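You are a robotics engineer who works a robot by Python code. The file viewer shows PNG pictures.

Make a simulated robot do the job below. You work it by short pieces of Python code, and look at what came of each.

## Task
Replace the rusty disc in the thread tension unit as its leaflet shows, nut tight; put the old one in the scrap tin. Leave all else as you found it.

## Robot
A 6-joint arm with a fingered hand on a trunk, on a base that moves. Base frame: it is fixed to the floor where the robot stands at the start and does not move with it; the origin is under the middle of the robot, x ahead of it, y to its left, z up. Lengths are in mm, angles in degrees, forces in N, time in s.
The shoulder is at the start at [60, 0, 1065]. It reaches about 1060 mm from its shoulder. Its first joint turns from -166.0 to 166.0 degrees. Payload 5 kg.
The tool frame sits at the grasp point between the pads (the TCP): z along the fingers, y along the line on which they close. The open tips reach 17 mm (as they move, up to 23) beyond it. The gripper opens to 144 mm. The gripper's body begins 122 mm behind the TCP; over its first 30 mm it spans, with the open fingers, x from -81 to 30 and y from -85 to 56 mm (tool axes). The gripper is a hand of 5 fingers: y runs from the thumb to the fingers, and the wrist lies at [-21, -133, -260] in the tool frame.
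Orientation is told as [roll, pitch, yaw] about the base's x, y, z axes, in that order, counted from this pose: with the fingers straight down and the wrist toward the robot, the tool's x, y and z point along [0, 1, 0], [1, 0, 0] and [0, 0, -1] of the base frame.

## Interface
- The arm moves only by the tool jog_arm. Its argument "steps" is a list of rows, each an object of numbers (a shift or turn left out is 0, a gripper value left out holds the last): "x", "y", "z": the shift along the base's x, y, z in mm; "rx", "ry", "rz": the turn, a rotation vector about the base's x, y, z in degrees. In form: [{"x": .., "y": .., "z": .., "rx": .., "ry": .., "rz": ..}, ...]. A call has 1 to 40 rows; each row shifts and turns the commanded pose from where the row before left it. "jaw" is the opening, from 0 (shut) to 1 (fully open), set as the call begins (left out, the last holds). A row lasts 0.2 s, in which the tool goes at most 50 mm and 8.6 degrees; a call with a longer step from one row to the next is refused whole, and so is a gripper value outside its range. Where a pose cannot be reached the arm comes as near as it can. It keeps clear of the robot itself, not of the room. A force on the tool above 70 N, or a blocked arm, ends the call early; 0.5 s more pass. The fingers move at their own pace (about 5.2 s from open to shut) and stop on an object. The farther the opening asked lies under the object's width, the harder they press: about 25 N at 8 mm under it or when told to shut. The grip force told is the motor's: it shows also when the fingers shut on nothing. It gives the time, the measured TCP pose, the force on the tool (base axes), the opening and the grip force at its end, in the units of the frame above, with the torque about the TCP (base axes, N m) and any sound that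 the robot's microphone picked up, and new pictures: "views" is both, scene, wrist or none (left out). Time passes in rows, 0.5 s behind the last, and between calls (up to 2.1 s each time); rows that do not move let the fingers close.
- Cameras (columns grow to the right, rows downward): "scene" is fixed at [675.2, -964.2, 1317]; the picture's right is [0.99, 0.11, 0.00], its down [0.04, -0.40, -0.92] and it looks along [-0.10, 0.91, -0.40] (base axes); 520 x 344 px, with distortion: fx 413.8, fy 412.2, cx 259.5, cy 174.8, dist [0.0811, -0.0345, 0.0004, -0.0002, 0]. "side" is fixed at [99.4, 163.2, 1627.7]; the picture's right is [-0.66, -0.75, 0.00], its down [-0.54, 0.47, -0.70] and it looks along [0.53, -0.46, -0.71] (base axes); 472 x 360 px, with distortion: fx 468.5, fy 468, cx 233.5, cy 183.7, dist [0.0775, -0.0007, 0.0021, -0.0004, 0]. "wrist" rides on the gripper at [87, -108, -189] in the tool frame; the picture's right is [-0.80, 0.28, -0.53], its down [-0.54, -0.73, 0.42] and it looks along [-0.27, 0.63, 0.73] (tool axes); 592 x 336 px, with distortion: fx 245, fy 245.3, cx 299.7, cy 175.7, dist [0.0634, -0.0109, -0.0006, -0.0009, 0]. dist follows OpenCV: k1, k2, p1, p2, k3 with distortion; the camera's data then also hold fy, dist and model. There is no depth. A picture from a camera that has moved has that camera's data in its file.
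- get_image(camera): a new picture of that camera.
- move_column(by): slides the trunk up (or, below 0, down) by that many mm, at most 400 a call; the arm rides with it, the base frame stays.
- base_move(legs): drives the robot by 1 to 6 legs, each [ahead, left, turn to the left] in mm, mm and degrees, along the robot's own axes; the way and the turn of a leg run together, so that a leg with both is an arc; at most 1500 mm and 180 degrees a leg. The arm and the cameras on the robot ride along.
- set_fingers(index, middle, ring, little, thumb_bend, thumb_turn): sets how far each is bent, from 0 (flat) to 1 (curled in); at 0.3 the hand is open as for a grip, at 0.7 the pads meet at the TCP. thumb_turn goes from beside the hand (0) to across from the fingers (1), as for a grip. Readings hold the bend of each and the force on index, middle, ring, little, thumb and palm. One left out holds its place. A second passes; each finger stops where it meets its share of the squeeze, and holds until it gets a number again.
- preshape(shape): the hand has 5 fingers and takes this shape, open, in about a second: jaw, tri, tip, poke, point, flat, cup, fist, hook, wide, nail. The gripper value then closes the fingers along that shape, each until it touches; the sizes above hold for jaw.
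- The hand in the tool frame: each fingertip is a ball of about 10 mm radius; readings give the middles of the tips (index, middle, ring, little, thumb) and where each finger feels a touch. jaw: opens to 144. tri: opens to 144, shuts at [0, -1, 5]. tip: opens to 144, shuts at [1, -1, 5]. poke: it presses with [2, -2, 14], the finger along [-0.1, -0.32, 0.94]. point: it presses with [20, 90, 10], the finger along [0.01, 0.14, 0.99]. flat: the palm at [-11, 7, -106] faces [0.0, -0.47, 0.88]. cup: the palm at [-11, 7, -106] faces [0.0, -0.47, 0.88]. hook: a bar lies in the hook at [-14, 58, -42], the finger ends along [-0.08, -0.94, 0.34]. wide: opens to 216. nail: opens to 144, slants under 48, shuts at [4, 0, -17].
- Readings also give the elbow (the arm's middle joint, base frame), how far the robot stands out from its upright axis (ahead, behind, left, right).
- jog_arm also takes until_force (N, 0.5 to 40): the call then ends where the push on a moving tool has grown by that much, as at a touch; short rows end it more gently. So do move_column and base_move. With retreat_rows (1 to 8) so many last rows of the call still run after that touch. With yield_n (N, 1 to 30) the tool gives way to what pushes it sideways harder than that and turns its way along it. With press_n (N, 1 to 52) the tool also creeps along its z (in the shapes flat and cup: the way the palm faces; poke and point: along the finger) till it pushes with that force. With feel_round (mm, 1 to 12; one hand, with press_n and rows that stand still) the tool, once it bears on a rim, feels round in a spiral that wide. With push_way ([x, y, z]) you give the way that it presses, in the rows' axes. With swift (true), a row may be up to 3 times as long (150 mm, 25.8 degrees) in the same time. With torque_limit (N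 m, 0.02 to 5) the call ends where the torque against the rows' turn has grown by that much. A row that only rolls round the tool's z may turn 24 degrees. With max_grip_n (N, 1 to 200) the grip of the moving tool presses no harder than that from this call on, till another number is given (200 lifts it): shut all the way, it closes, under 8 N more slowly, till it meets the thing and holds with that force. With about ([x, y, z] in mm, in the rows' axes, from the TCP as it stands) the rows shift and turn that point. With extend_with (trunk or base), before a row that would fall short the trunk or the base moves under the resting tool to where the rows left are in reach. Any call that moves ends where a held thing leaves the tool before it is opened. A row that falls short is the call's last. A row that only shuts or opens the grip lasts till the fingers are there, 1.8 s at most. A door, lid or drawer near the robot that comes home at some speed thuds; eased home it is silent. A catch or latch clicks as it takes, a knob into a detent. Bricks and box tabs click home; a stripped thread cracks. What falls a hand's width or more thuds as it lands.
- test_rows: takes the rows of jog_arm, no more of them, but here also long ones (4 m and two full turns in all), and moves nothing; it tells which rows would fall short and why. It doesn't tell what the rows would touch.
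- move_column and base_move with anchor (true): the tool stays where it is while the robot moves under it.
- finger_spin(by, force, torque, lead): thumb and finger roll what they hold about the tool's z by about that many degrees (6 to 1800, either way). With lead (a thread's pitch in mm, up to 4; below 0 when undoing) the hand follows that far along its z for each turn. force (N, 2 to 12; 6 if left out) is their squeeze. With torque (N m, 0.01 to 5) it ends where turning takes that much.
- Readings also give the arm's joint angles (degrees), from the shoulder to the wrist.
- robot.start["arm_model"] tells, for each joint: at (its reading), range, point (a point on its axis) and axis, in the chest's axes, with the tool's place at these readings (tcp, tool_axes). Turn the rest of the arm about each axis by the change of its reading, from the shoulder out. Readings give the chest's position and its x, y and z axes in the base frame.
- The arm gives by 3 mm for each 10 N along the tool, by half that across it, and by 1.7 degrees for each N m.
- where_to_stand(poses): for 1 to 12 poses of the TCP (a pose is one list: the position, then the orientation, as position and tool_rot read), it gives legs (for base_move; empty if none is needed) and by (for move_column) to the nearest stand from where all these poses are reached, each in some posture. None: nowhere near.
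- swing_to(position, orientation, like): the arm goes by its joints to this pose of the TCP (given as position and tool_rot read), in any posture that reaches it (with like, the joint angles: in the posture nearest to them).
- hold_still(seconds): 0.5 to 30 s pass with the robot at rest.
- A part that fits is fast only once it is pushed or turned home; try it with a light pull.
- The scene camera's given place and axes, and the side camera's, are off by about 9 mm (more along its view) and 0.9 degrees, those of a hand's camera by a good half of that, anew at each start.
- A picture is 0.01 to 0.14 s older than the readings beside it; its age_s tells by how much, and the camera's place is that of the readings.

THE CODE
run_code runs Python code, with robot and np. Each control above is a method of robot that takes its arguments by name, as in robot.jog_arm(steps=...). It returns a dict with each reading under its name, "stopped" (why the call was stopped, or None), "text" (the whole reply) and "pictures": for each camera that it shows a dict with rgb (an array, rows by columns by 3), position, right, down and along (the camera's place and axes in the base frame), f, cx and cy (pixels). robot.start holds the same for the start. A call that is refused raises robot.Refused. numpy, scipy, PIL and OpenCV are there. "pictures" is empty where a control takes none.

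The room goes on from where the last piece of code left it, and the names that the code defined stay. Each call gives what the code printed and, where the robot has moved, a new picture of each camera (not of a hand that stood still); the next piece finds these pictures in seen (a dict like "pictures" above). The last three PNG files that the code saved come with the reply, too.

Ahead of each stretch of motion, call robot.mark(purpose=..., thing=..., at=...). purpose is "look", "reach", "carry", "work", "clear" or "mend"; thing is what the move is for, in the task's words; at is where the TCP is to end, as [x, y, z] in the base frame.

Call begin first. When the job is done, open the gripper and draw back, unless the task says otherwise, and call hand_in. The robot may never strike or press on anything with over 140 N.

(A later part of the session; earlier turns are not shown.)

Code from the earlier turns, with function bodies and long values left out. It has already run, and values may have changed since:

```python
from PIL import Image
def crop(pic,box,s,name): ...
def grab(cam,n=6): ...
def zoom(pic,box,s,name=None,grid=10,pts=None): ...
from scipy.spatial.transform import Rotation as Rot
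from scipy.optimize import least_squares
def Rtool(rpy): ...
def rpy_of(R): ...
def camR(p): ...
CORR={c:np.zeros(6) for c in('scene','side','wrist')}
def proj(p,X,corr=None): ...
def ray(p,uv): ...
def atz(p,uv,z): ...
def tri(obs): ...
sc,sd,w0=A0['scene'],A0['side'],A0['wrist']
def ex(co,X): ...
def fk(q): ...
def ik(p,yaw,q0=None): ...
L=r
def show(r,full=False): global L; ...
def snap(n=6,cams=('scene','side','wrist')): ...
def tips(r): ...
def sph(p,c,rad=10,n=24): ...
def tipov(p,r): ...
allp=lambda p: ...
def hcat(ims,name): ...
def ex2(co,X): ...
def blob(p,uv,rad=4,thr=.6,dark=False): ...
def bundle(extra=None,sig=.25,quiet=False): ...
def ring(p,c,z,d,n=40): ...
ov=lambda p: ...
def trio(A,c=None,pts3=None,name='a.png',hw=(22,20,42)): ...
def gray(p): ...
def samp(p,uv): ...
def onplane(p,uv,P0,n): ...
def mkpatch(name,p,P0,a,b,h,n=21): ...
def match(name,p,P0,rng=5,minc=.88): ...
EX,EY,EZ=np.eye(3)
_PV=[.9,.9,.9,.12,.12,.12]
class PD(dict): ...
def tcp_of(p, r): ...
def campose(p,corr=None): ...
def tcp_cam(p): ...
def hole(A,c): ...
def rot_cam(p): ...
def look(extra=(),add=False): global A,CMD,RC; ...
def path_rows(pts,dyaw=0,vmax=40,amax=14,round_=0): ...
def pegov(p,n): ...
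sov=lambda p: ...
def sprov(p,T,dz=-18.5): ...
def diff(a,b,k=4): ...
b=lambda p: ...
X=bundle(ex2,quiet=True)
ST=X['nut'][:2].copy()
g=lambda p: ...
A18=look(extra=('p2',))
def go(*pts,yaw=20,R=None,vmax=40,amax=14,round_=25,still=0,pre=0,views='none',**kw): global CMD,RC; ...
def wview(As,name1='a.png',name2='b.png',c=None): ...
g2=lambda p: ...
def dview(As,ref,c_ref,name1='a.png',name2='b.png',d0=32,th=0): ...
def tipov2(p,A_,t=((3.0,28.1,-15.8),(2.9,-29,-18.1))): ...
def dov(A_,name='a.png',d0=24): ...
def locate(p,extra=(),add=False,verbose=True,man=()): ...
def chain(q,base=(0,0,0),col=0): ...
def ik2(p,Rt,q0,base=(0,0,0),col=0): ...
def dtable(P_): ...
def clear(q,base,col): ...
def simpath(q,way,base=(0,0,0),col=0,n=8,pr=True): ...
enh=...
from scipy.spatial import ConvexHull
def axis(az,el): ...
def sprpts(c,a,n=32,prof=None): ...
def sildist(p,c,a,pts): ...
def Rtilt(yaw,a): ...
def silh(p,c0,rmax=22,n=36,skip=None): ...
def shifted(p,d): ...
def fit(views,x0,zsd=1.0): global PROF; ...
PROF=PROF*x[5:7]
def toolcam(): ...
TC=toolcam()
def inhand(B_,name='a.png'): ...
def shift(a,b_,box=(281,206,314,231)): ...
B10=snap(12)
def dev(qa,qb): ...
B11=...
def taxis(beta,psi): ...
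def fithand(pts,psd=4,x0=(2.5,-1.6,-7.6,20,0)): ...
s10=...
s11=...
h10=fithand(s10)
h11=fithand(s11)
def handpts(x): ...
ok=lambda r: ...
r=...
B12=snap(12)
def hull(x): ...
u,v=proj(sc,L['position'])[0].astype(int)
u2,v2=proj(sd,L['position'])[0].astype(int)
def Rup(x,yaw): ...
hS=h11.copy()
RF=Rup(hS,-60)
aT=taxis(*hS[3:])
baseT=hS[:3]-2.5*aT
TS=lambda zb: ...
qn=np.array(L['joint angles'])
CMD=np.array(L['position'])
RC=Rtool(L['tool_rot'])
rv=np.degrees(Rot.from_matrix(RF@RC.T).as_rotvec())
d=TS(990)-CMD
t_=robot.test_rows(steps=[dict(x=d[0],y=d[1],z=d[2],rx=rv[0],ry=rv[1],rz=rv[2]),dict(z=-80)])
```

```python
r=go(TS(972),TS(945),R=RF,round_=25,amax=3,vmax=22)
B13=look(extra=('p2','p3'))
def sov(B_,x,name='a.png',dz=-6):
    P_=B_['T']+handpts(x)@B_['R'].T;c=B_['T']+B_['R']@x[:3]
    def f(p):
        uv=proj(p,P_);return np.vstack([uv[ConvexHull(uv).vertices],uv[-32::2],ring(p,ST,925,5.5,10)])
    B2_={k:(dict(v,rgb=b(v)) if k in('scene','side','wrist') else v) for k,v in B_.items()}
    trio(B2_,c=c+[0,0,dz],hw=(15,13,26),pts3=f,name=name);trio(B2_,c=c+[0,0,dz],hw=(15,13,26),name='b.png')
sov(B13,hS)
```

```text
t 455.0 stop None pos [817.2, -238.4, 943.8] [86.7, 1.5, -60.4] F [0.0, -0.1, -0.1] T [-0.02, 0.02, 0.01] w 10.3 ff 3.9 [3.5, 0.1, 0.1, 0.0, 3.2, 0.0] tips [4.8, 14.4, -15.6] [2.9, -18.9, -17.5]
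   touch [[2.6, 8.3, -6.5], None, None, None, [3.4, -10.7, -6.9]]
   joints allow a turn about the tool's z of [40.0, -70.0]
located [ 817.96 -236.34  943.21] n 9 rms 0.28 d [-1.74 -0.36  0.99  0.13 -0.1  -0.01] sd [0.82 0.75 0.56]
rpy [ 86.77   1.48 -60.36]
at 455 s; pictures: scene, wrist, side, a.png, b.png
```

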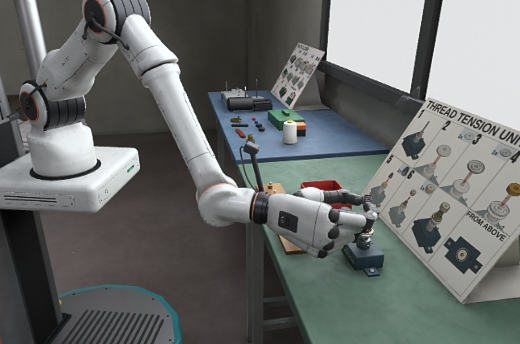

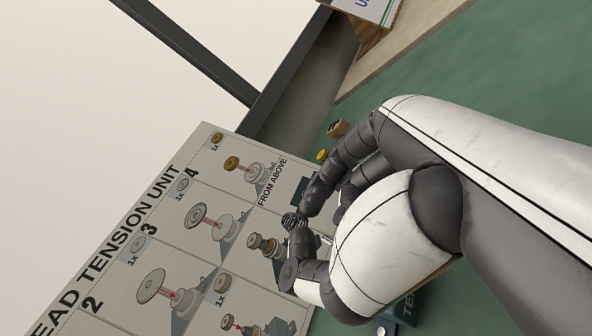

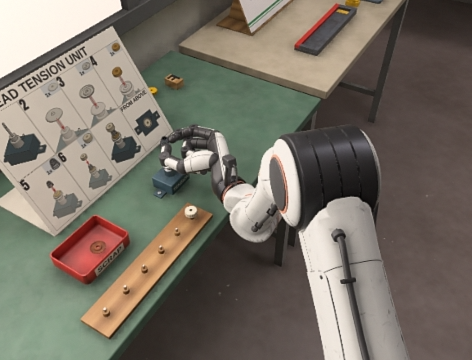

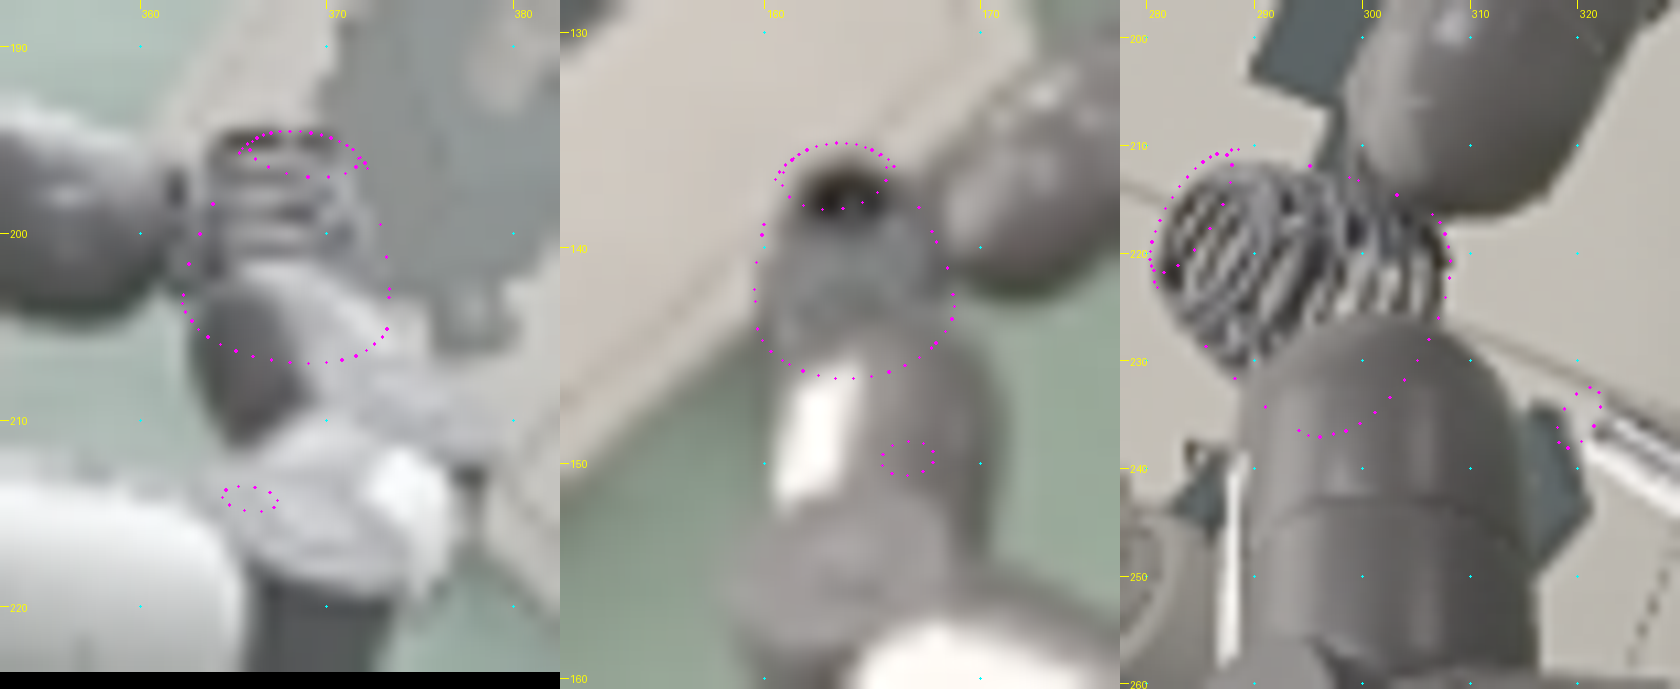

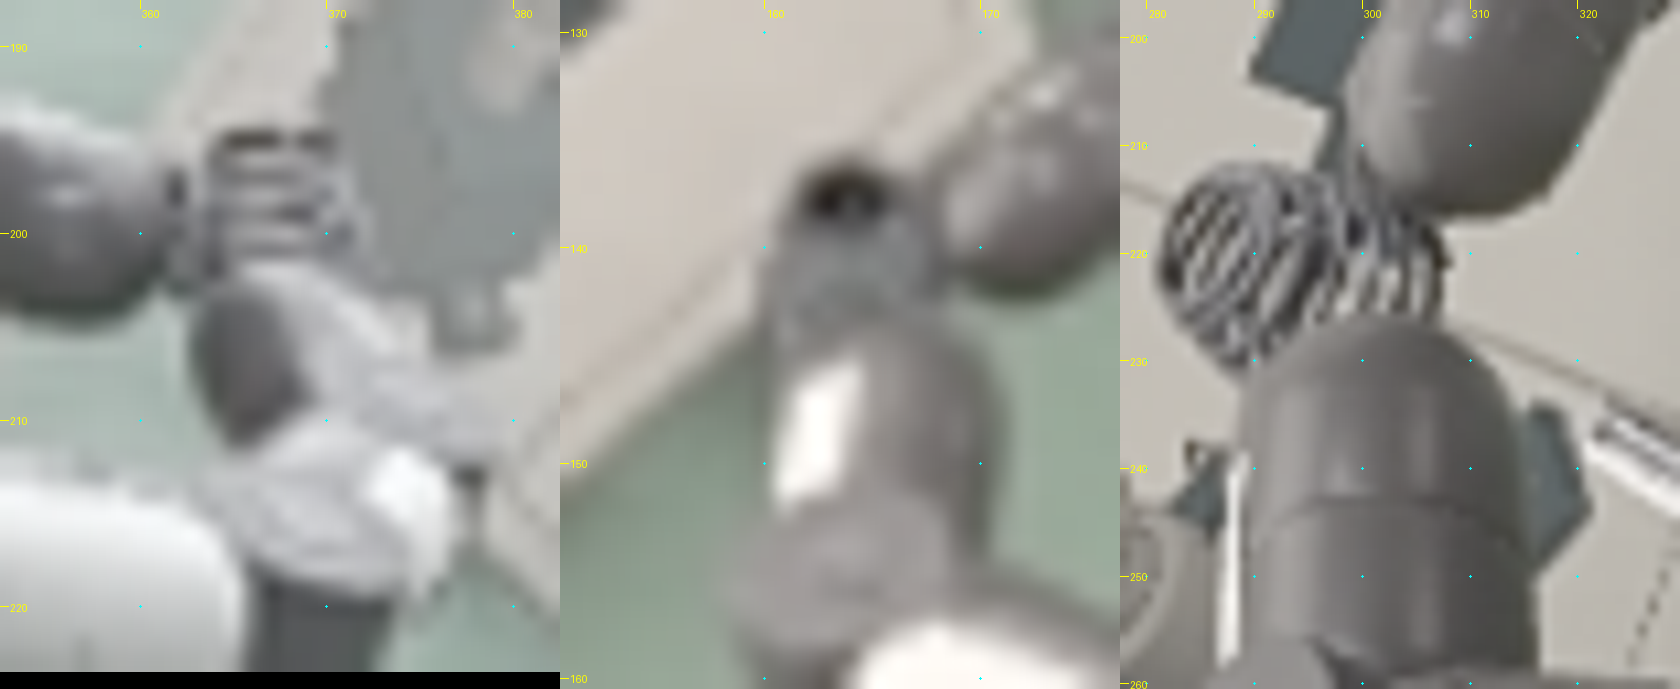

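```python
import inspect
B14=snap(8)
for k in('scene','side','wrist'): Image.fromarray(B14[k]['rgb']).resize((B14[k]['rgb'].shape[1]*2,B14[k]['rgb'].shape[0]*2),Image.BICUBIC).save(k[:2]+'.png') if k=='wrist' else None
ims=[zoom(b(B14['scene']),(350,185,386,235),16),zoom(b(B14['side']),(146,125,182,175),16)]
hcat(ims,'a.png')
zoom(b(B14['wrist']),(280,180,380,290),8,'b.png')
for k in('scene','side'):
    print(k,[proj(B14[k],np.r_[ST,z])[0] for z in(897.5,925,945,964)])
print(_PV, CORR)
```

```text
scene [array([364.44, 226.55]), array([365.89, 214.22]), array([366.97, 205.06]), array([368.02, 196.18])]
side [array([167.97, 158.76]), array([166.65, 149.79]), array([165.66, 143.05]), array([164.69, 136.47])]
[0.9, 0.9, 0.9, 0.12, 0.12, 0.12] {'scene': array([ 6.33,  5.32, -2.48,  0.46,  0.15, -0.21]), 'side': array([-3.72, -0.45,  1.18,  0.07, -0.51,  0.12]), 'wrist': array([-0.56,  1.27,  6.12, -0.2 ,  0.16, -0.01]), 'v0': array([-0.06,  0.2 ,  0.19, -0.01,  0.02, -0.05]), 'v1': array([-0.28, -0.35, -0.65,  0.03, -0.05, -0.03]), 'v2': array([ 1.03, -0.29,  0.16,  0.02,  0.02, -0.02]), 'v3': array([-1.04,  0.32,  0.43, -0.1 , -0.01,  0.03]), 'v4': array([ 0.22, -0.09,  0.12,  0.  ,  0.03,  0.01]), 'v5': array([ 0.08,  0.33, -0.1 ,  0.03,  0.01,  0.05])}
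at 455 s; pictures: wr.png, a.png, b.png
```

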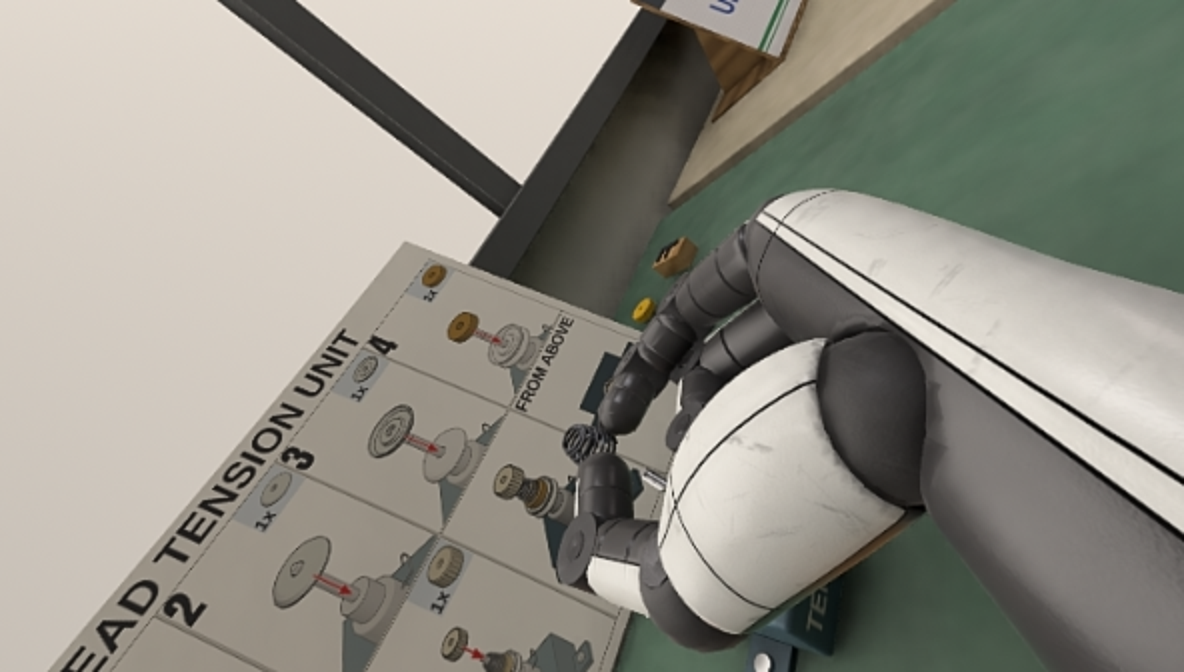

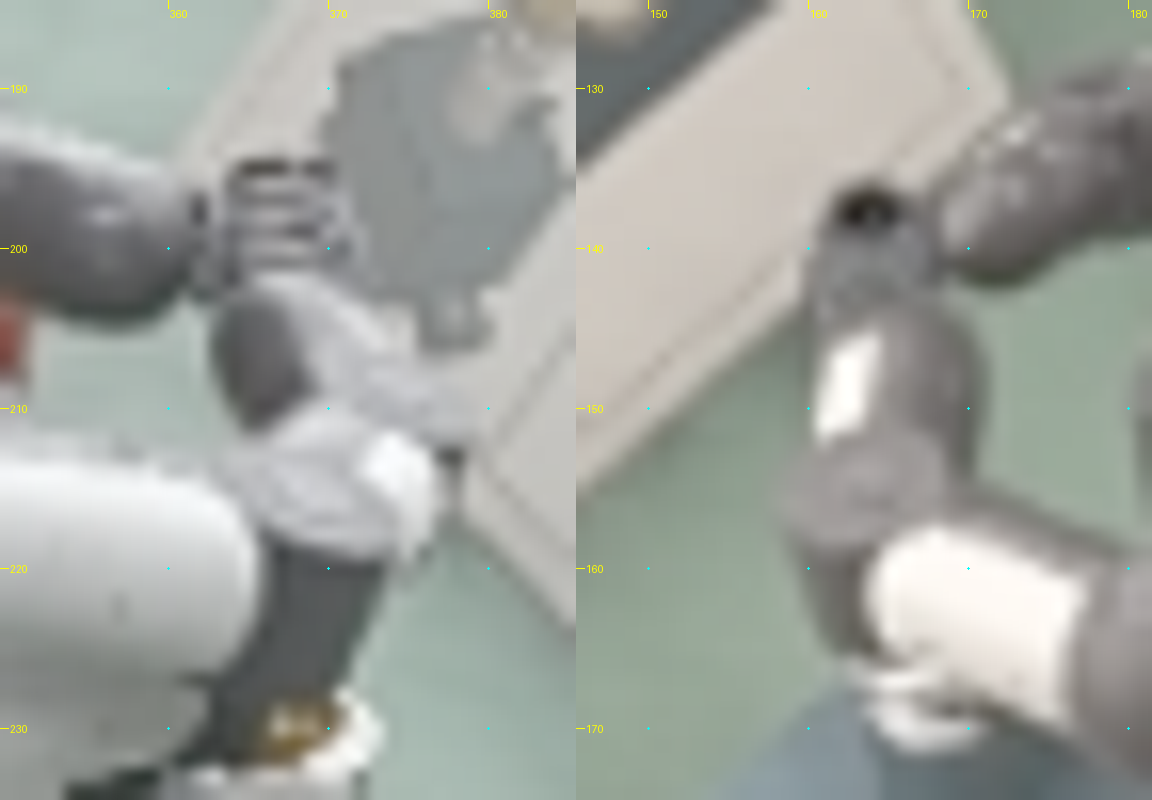

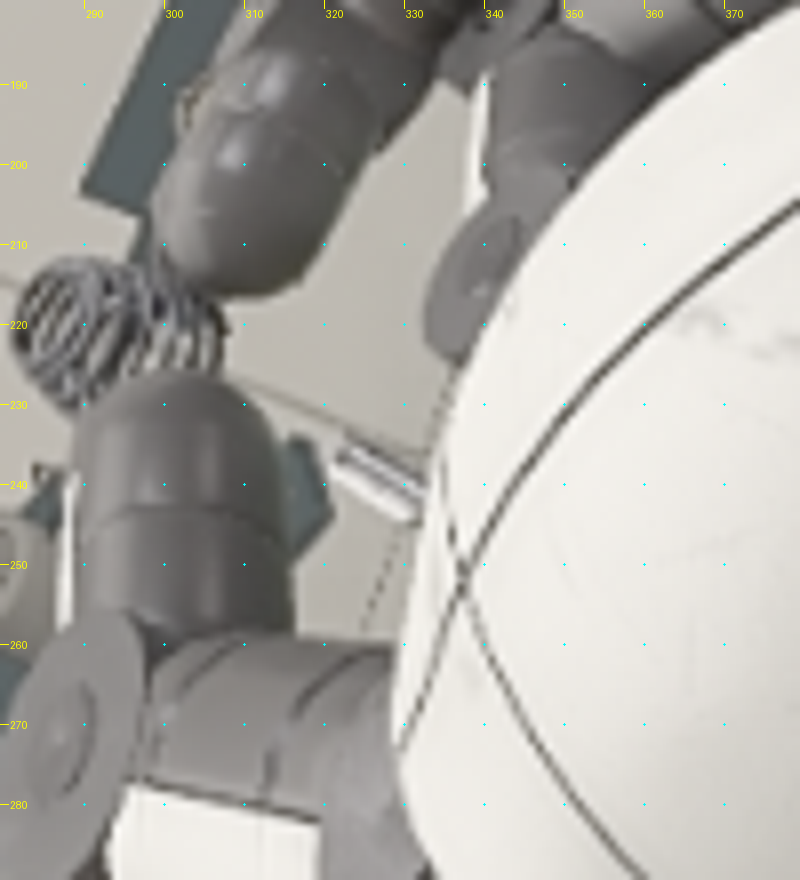

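```python
u1=blob(B14['side'],(163.8,137.6),3,thr=.3,dark=True);print(u1)
top=tri([(B14['scene'],(367.1,195.9)),(B14['side'],u1)]);print('top',top)
w=B14['wrist'];X['stop']=np.r_[ST,925.]
T=locate(w,man=[('stop',(321.9,236.6))]*4);R=rot_cam(w);print(rpy_of(R))
print('base',T+R@baseT,'axis',R@aT)
print([proj(w,np.r_[ST,z])[0] for z in(915,920,925,945,964)])
B14['T']=T;B14['R']=R
sov(B14,hS)
```

```text
[163.82 137.83]
top [ 808.94 -237.11  962.81]
located [ 817.76 -236.46  945.25] n 13 rms 0.84 d [-5.21 -2.09  0.27 -0.    0.34 -0.33] sd [0.69 0.36 0.64]
[ 86.21   1.49 -60.41]
base [ 811.68 -238.01  946.67] axis [0.01 0.01 1.  ]
[array([329.62, 241.63]), array([325.64, 239.07]), array([321.61, 236.48]), array([304.91, 225.77]), array([288.09, 215.02])]
at 455 s; pictures: a.png, b.png
```

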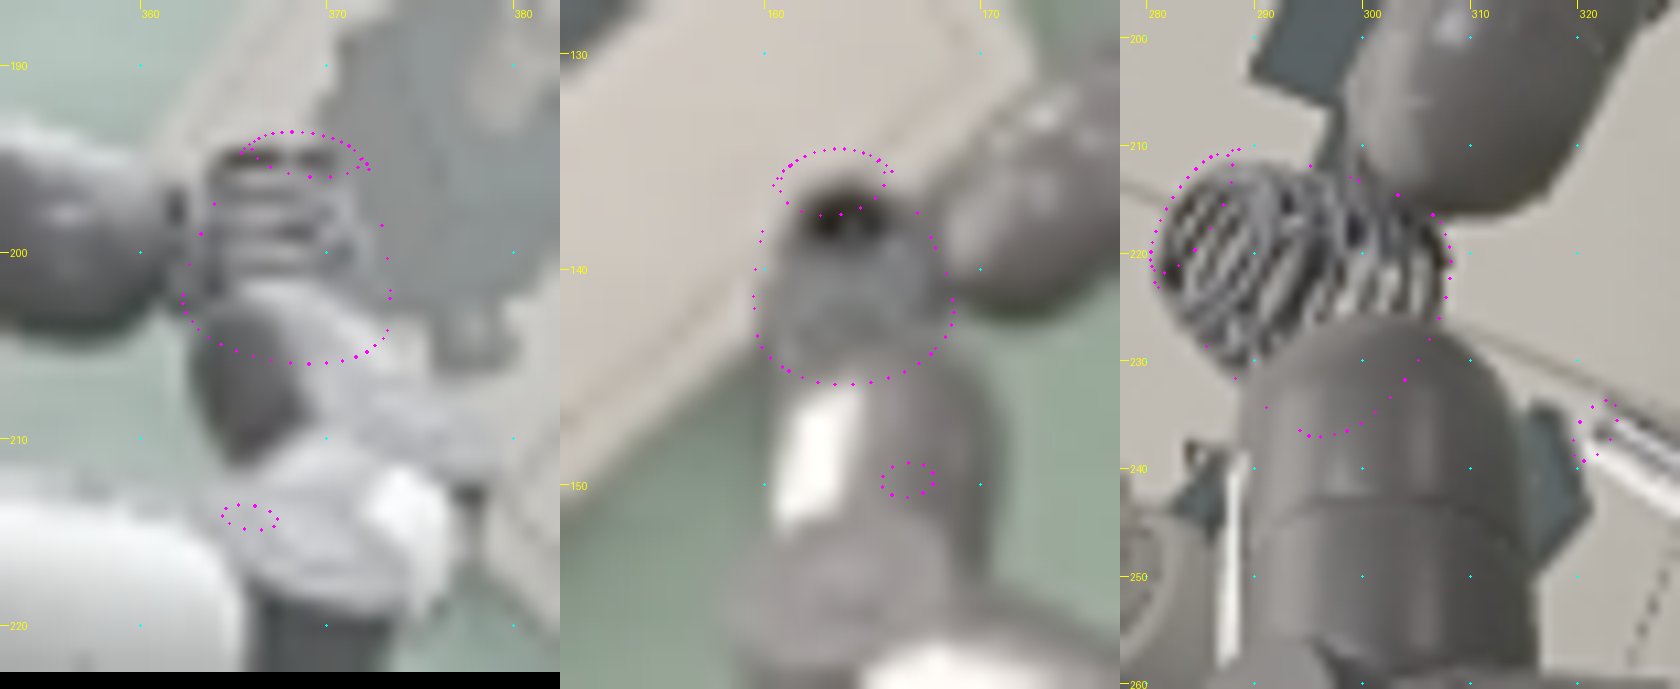

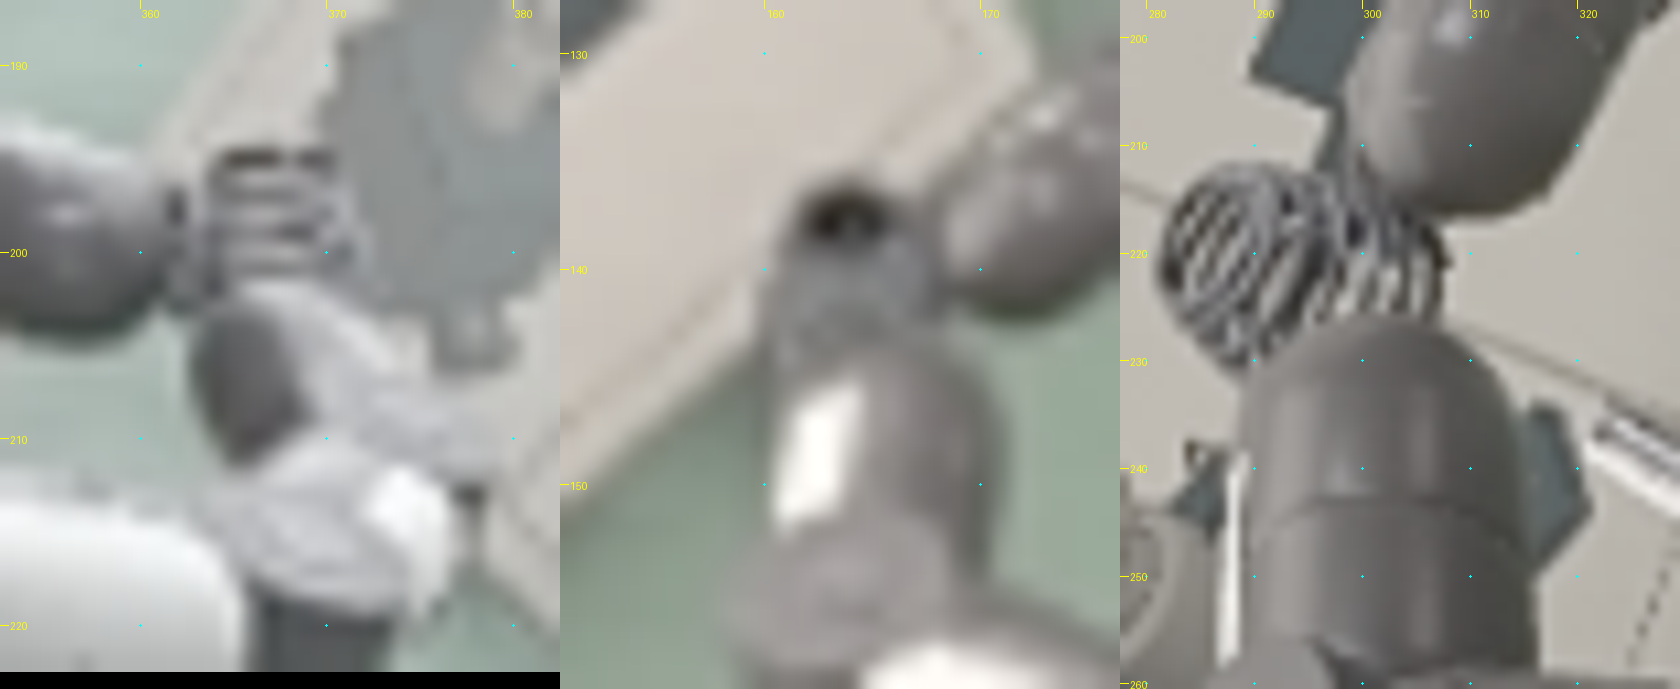

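```python
for uvw in[(285.2,217.2),(285.6,217.4)]:
  for us in[(367.1,195.9),(367.3,195.6)]:
    ob=[(B14['scene'],us),(B14['side'],u1),(w,uvw)]
    t=tri(ob);print(t,[ (proj(p,t)[0]-uv).round(2) for p,uv in ob])
print(campose(w)[0],PROF)
def sprov(B_,top,ax=(0,0,1),name='a.png',Ln=19):
    ax=np.array(ax,float);ax/=np.linalg.norm(ax)
    P_=sprpts(np.array(top)-ax*(PROF[-1][0]-9),ax)
    def f(p):
        uv=proj(p,P_);return np.vstack([uv[ConvexHull(uv).vertices],uv[-32::2],ring(p,ST,925,5.5,10)])
    B2_={k:(dict(v,rgb=b(v)) if k in('scene','side','wrist') else v) for k,v in B_.items()}
    trio(B2_,c=np.array(top)-[0,0,18],hw=(15,13,26),pts3=f,name=name)
sprov(B14,[809.0,-237.3,963.8])
```

```text
[ 809.02 -237.45  963.9 ] [array([ 0.1 , -0.41]), array([ 0.03, -0.49]), array([1.53, 1.24])]
[ 809.11 -237.37  964.1 ] [array([-0.04, -0.22]), array([-0.04, -0.57]), array([1.25, 1.19])]
[ 809.01 -237.46  963.75] [array([ 0.09, -0.33]), array([ 0.04, -0.44]), array([1.27, 1.13])]
[ 809.1  -237.38  963.95] [array([-0.06, -0.15]), array([-0.02, -0.51]), array([1.  , 1.07])]
[ 613.4  -234.87 1045.31] [[ 0.   18.83]
 [ 1.03 20.36]
 [ 4.66 19.95]
 [ 8.28 18.52]
 [11.9  16.59]
 [15.52 14.25]
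 [18.11 12.62]
 [19.14 10.69]]
at 455 s; pictures: a.png
```

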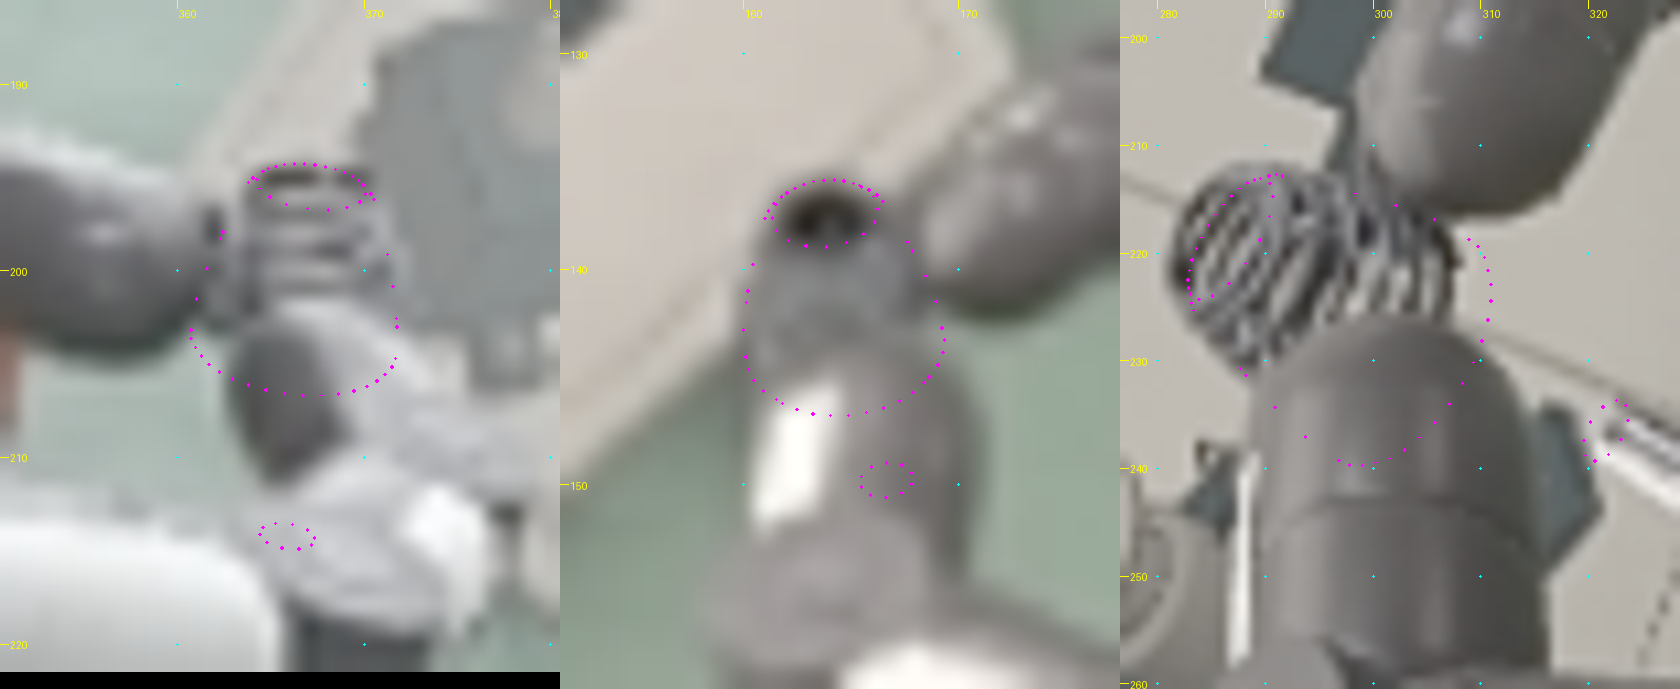

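```python
RC=R.copy();SB=np.array([808.95,-237.4,944.7]);CMD=SB-RC@baseT;OFF=CMD-SB
robot.mark(purpose='carry',thing='spring',at=[float(v) for v in np.r_[ST,911]+OFF])
go(np.r_[ST,938]+OFF,np.r_[ST,927.5]+OFF,yaw=None,vmax=4,amax=2,round_=4,still=1)
B15=snap(8);w=B15['wrist'];X['stop']=np.r_[ST,923.2]
T=locate(w)
u1=blob(B15['side'],proj(B15['side'],np.r_[ST,946.5])[0],3,thr=.3,dark=True);print(u1,proj(B15['side'],np.r_[ST,946.5])[0])
sprov(B15,np.r_[ST,946.6]);
B2_={k:(dict(v,rgb=b(v)) if k in('scene','side','wrist') else v) for k,v in B15.items()}
trio(B2_,c=np.r_[ST,946.6-18],hw=(15,13,26),name='b.png')
```

```text
t 456.9 stop None pos [818.6, -241.2, 926.7] [86.7, 1.5, -60.4] F [0.5, 0.2, -0.7] T [0.03, 0.03, 0.03] w 10.7 ff 4.2 [3.3, 0.1, 0.0, 0.0, 3.2, 0.0] tips [4.8, 15.4, -16.1] [2.5, -17.8, -18.5]
   touch [[3.2, 7.5, -7.3], None, None, None, [2.7, -10.9, -6.8]]
   joints allow a turn about the tool's z of [40.0, -70.0]
located [ 819.63 -239.44  926.1 ] n 9 rms 0.33 d [-1.69 -0.06  0.66  0.11 -0.12 -0.03] sd [0.79 0.67 0.56]
[165.02 142.33] [165.59 142.54]
at 457 s; pictures: scene, wrist, side, a.png, b.png
```

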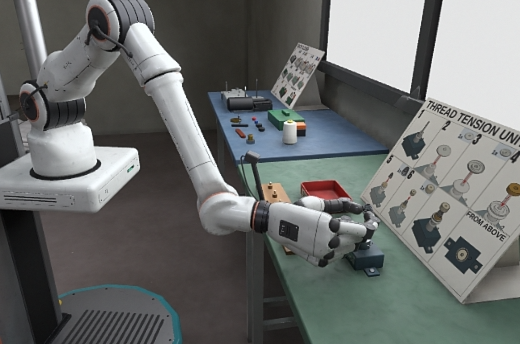

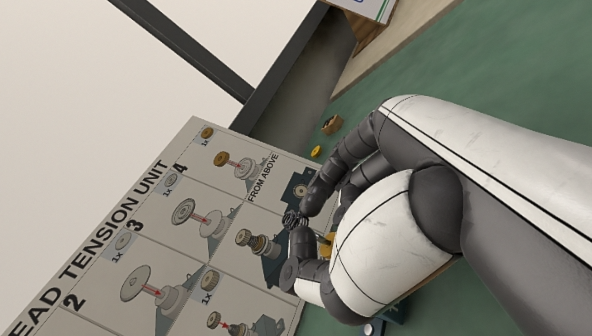

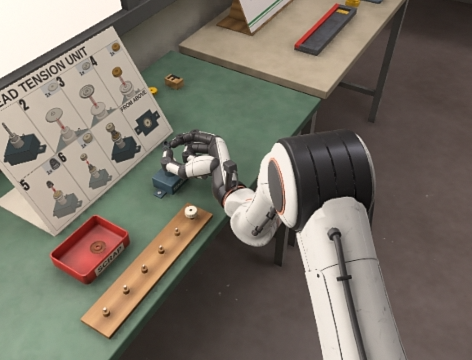

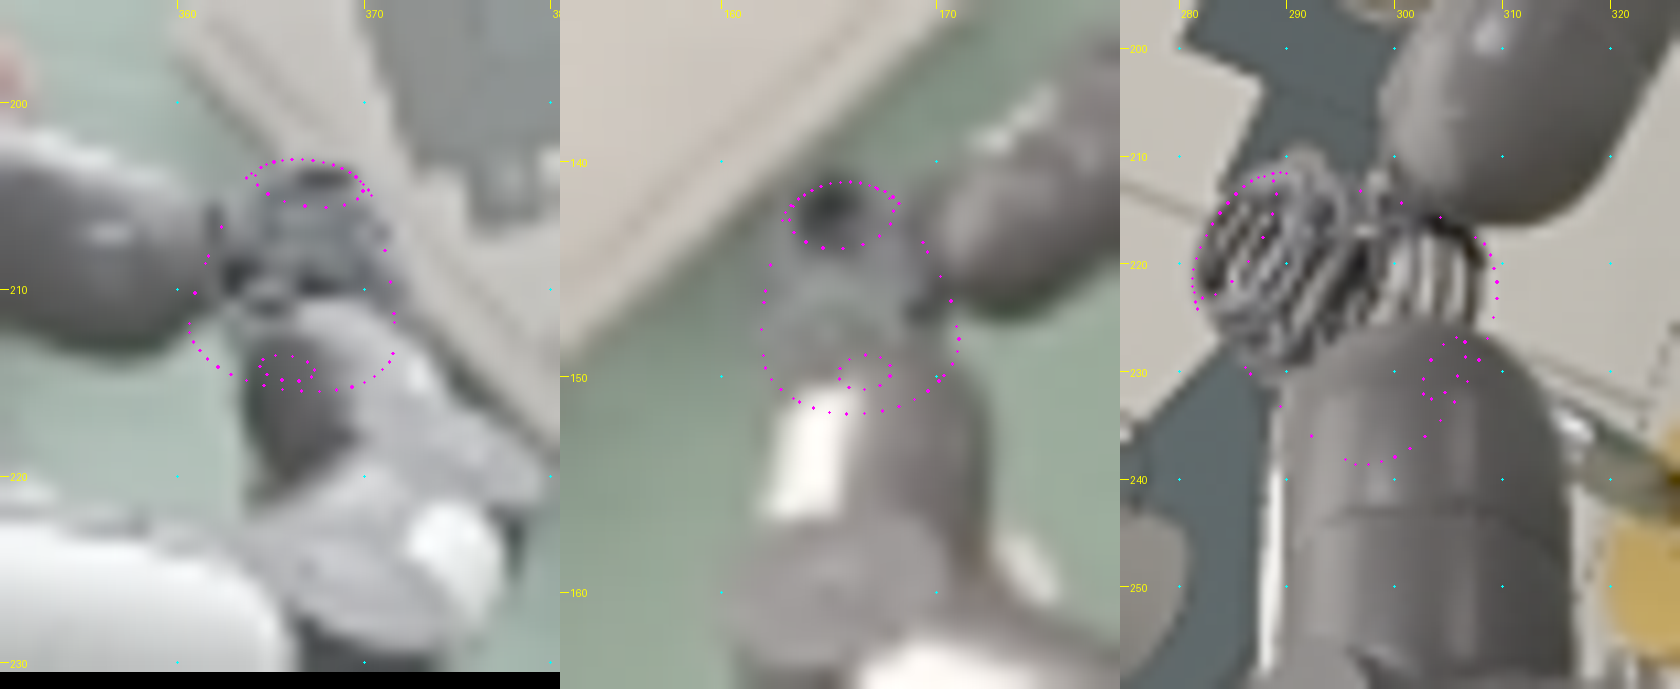

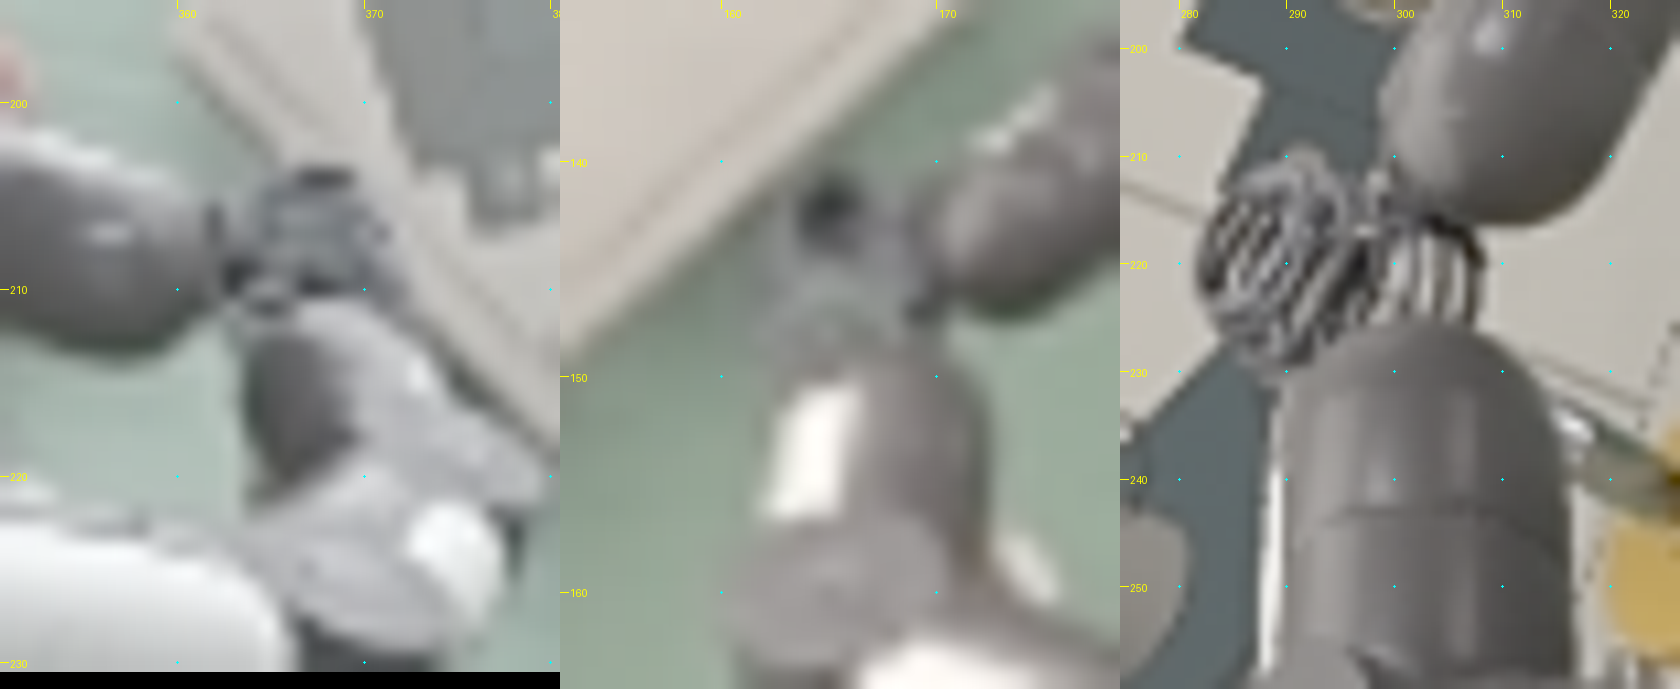

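```python
for us in[(367.4,204.4),(367.6,204.5)]:
  for ud in[u1,u1-[0,.4]]:
    ob=[(B15['scene'],us),(B15['side'],ud)];t=tri(ob);print(t,[(proj(p,t)[0]-uv).round(2) for p,uv in ob])
print([proj(w,np.r_[ST,z])[0] for z in(897.5,905,910,913,946.6)])
zoom(b(w),(278,200,342,264),14,'a.png',pts=np.vstack([proj(w,np.r_[ST,z]) for z in np.arange(898,950,2)]+[ring(w,ST,897.5,24,30),ring(w,ST,897.5,5.5,12),ring(w,ST,908,5.5,12)]))
```

```text
[ 811.14 -239.93  946.43] [array([ 0.14, -0.11]), array([0.1 , 0.12])]
[ 811.3  -240.38  946.91] [array([ 0.28, -0.22]), array([0.2 , 0.24])]
[ 811.46 -240.06  946.24] [array([ 0.11, -0.09]), array([0.08, 0.09])]
[ 811.61 -240.5   946.72] [array([ 0.25, -0.2 ]), array([0.18, 0.21])]
[array([327.75, 244.19]), array([321.61, 240.34]), array([317.45, 237.72]), array([314.93, 236.14]), array([285.08, 217.48])]
at 457 s; pictures: a.png
```

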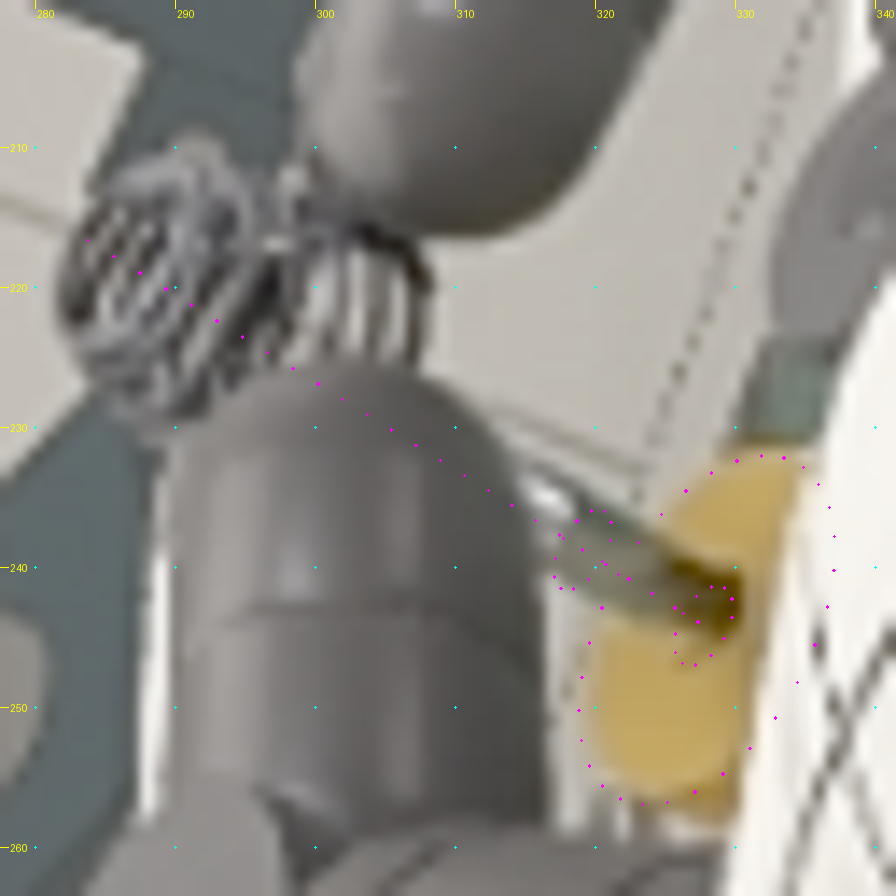

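```python
CMD=CMD+[1.0,0.65,0]
rows=[dict(x=-.6,y=-.4,z=-.5),dict(x=-.4,y=-.25,z=-1)]+[dict(z=-1)]*14
r=robot.jog_arm(steps=rows,until_force=1.6,views='none');show(r)
CMD=np.r_[ST,912]+OFF
B16=snap(8);w=B16['wrist'];T=locate(w)
zt=946.4+r['position'][2]-926.7
sprov(B16,np.r_[ST,zt]);
B2_={k:(dict(v,rgb=b(v)) if k in('scene','side','wrist') else v) for k,v in B16.items()}
trio(B2_,c=np.r_[ST,zt-18],hw=(15,13,26),name='b.png')
```

```text
t 460.0 stop stopped in row 13: the force on the tool changed by as much as was asked; the commanded pose now lies on the row's line, as far along as the tool got pos [815.1, -241.6, 916.4] [86.7, 1.5, -60.4] F [-0.9, 0.9, -0.2] T [0.04, -0.01, 0.03] w 9.9 ff 3.9 [4.1, 0.1, 0.0, 0.0, 4.3, 0.0] tips [4.6, 14.3, -16.2] [2.5, -17.8, -18.5]
   touch [[6.5, 7.7, -6.7], None, None, None, [5.9, -10.7, -7.3]]
   joints allow a turn about the tool's z of [40.0, -70.0]
   stopped in row 13 the force on the tool changed by as much as was asked; the commanded pose now lies on the row's line, as far along as the tool got
located [ 817.7  -240.26  917.  ] n 9 rms 0.35 d [-1.51  0.49  2.3   0.02 -0.07 -0.06] sd [0.7  0.64 0.58]
at 460 s; pictures: scene, wrist, side, a.png, b.png
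```

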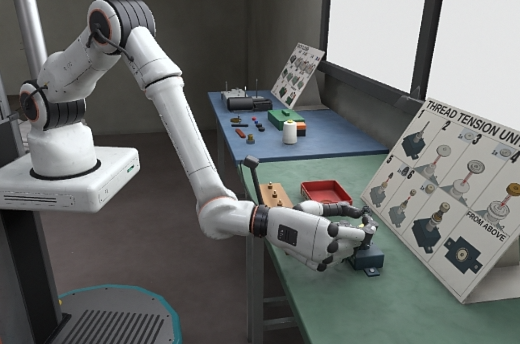

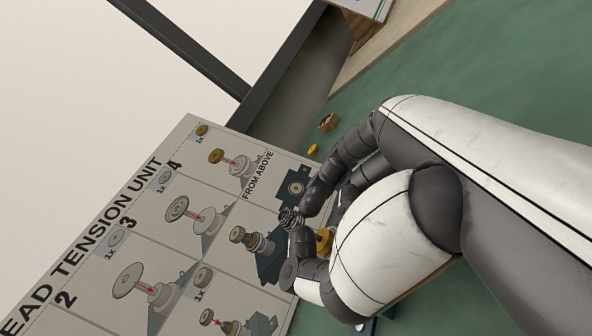

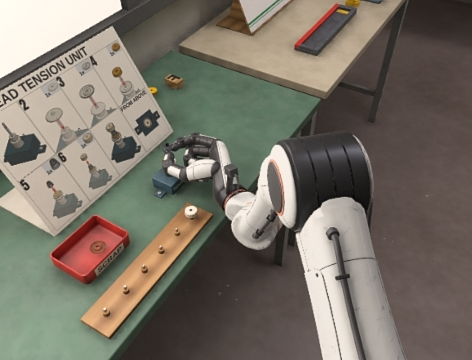

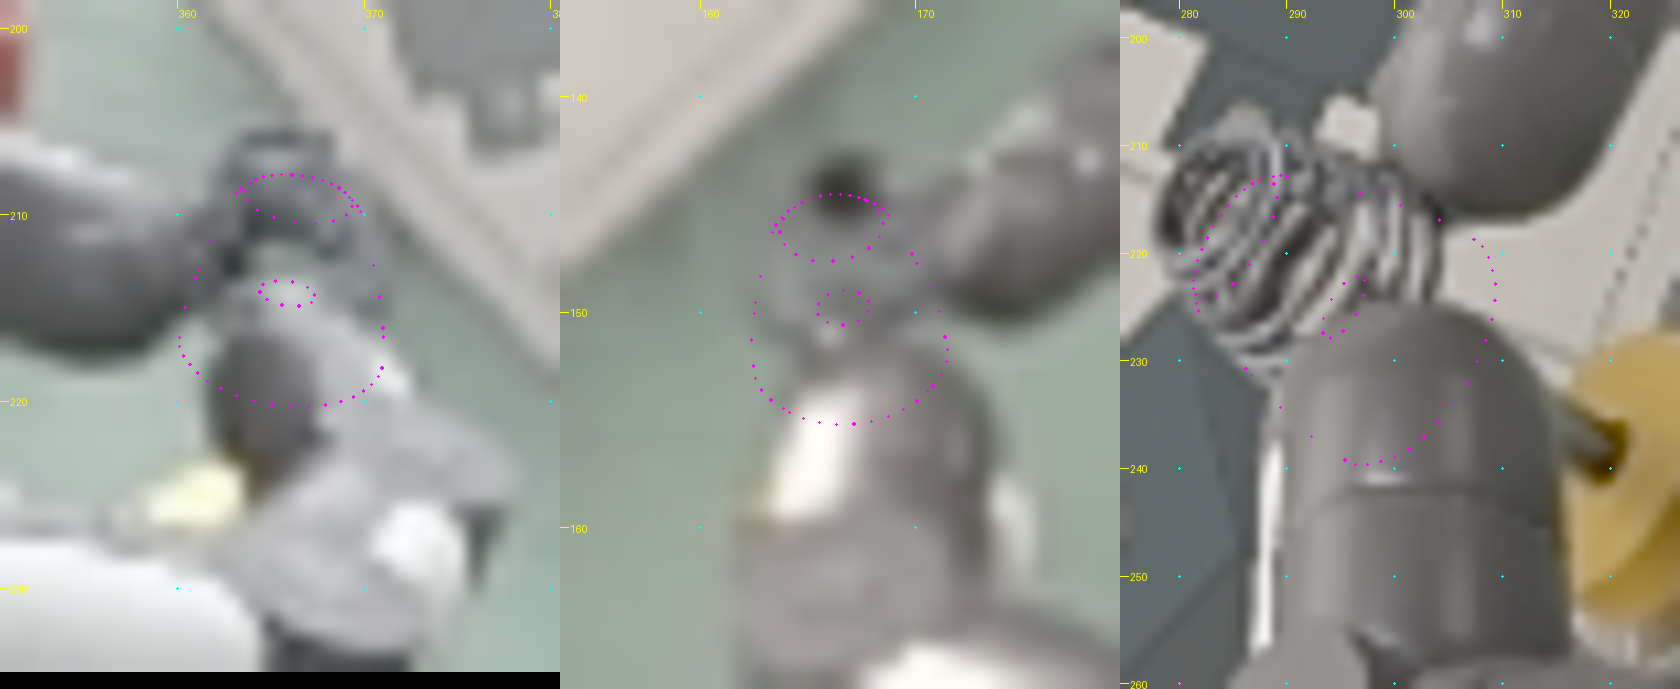

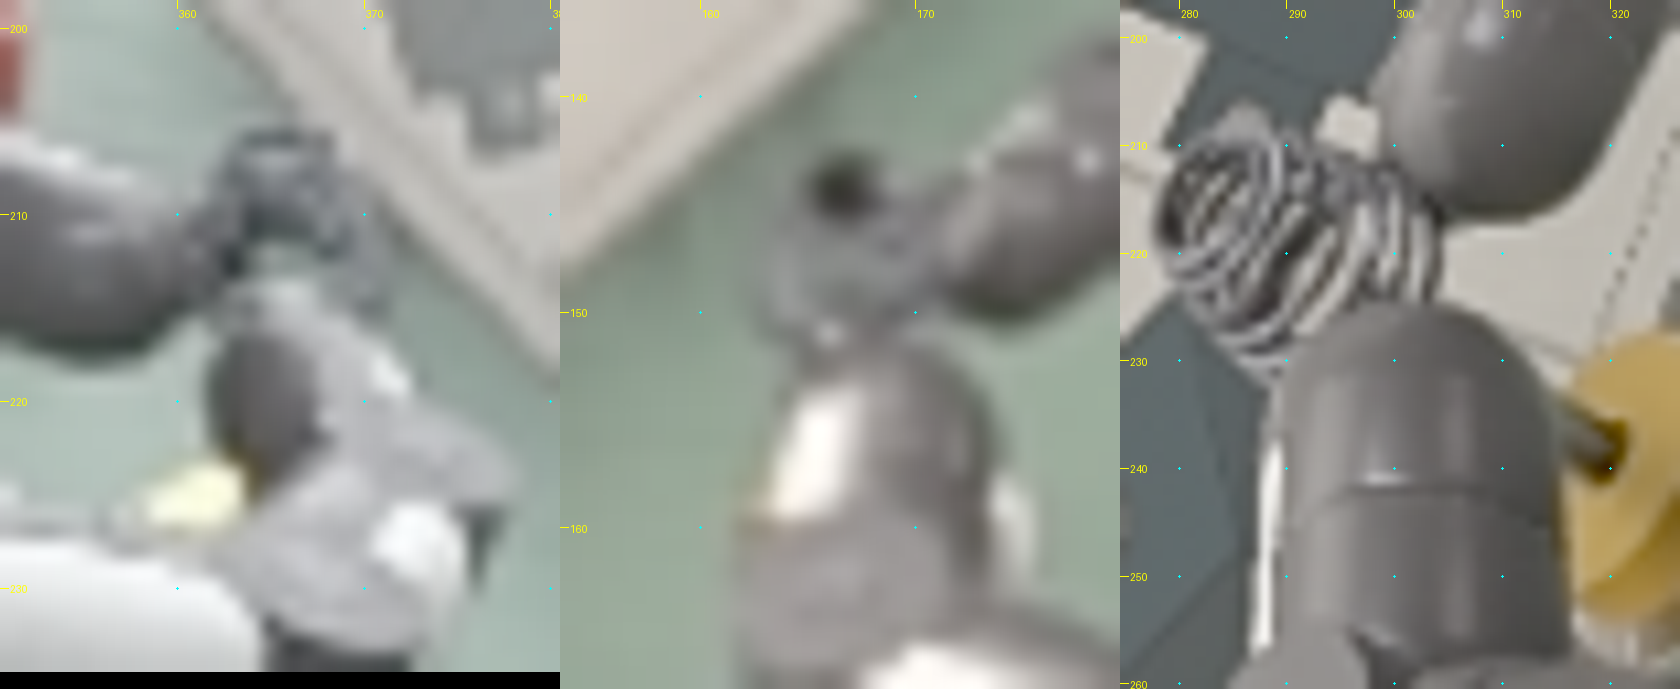

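```python
u1=blob(B16['side'],(166.7,144.3),3,thr=.3,dark=True);print(u1)
for us in[(365.7,206.8),(365.8,207.0)]:
  for ud in[u1,u1-[0,.4]]:
    ob=[(B16['scene'],us),(B16['side'],ud)];t=tri(ob);print(t,[(proj(p,t)[0]-uv).round(2) for p,uv in ob])
print(r['text'])
hcat([zoom(b(B_['wrist']),(272,200,326,250),11) for B_ in(B14,B15,B16)],'a.png')
```

```text
[166.64 144.39]
[ 808.14 -241.42  941.68] [array([ 0.07, -0.05]), array([0.05, 0.05])]
[ 808.3  -241.87  942.17] [array([ 0.21, -0.16]), array([0.15, 0.17])]
[ 808.37 -241.58  941.39] [array([ 0.09, -0.07]), array([0.06, 0.07])]
[ 808.53 -242.03  941.87] [array([ 0.23, -0.18]), array([0.16, 0.19])]
clock: 460.0
position: [815.1, -241.6, 916.4]
tool_rot: [86.7, 1.5, -60.4]
contact_force: [-0.9, 0.9, -0.2]
torque: [0.04, -0.01, 0.03]
gripper_width: 9.9
finger_force: 3.9
shape: nail
bend: [0.74, 0.98, 1.0, 1.0, 0.51, 1.0]
finger forces: [4.1, 0.1, 0.0, 0.0, 4.3, 0.0]
fingertips: [[4.6, 14.3, -16.2], [-12.4, -4.4, -78.9], [-34.7, -7.6, -87.9], [-52.0, -10.6, -95.8], [2.5, -17.8, -18.5]]
touch: [[6.5, 7.7, -6.7], -, -, -, [5.9, -10.7, -7.3]]
joint angles: [28.6, 51.1, 0.0, 100.3, 135.7, 70.6, -98.7]
elbow: [317.9, -143.3, 1257.2]
joints allow a turn about the tool's z of: [40.0, -70.0]
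trunk travel left (down, up): [-474.0, 116.0]
robot x, y, heading: [-3.2, -1.8, 0.0]
stands out: [836.0, 319.0, 319.0, 355.0]
chest position: [-2.0, -0.9, 1064.7]
chest axes: [[1.0, 0.0, -0.0014], [0.0, 1.0, 0.0005], [0.0014, -0.0005, 1.0]]
stopped in row 13: the force on the tool changed by as much as was asked; the commanded pose now lies on the row's line, as far along as the tool got
at 460 s; pictures: a.png
```

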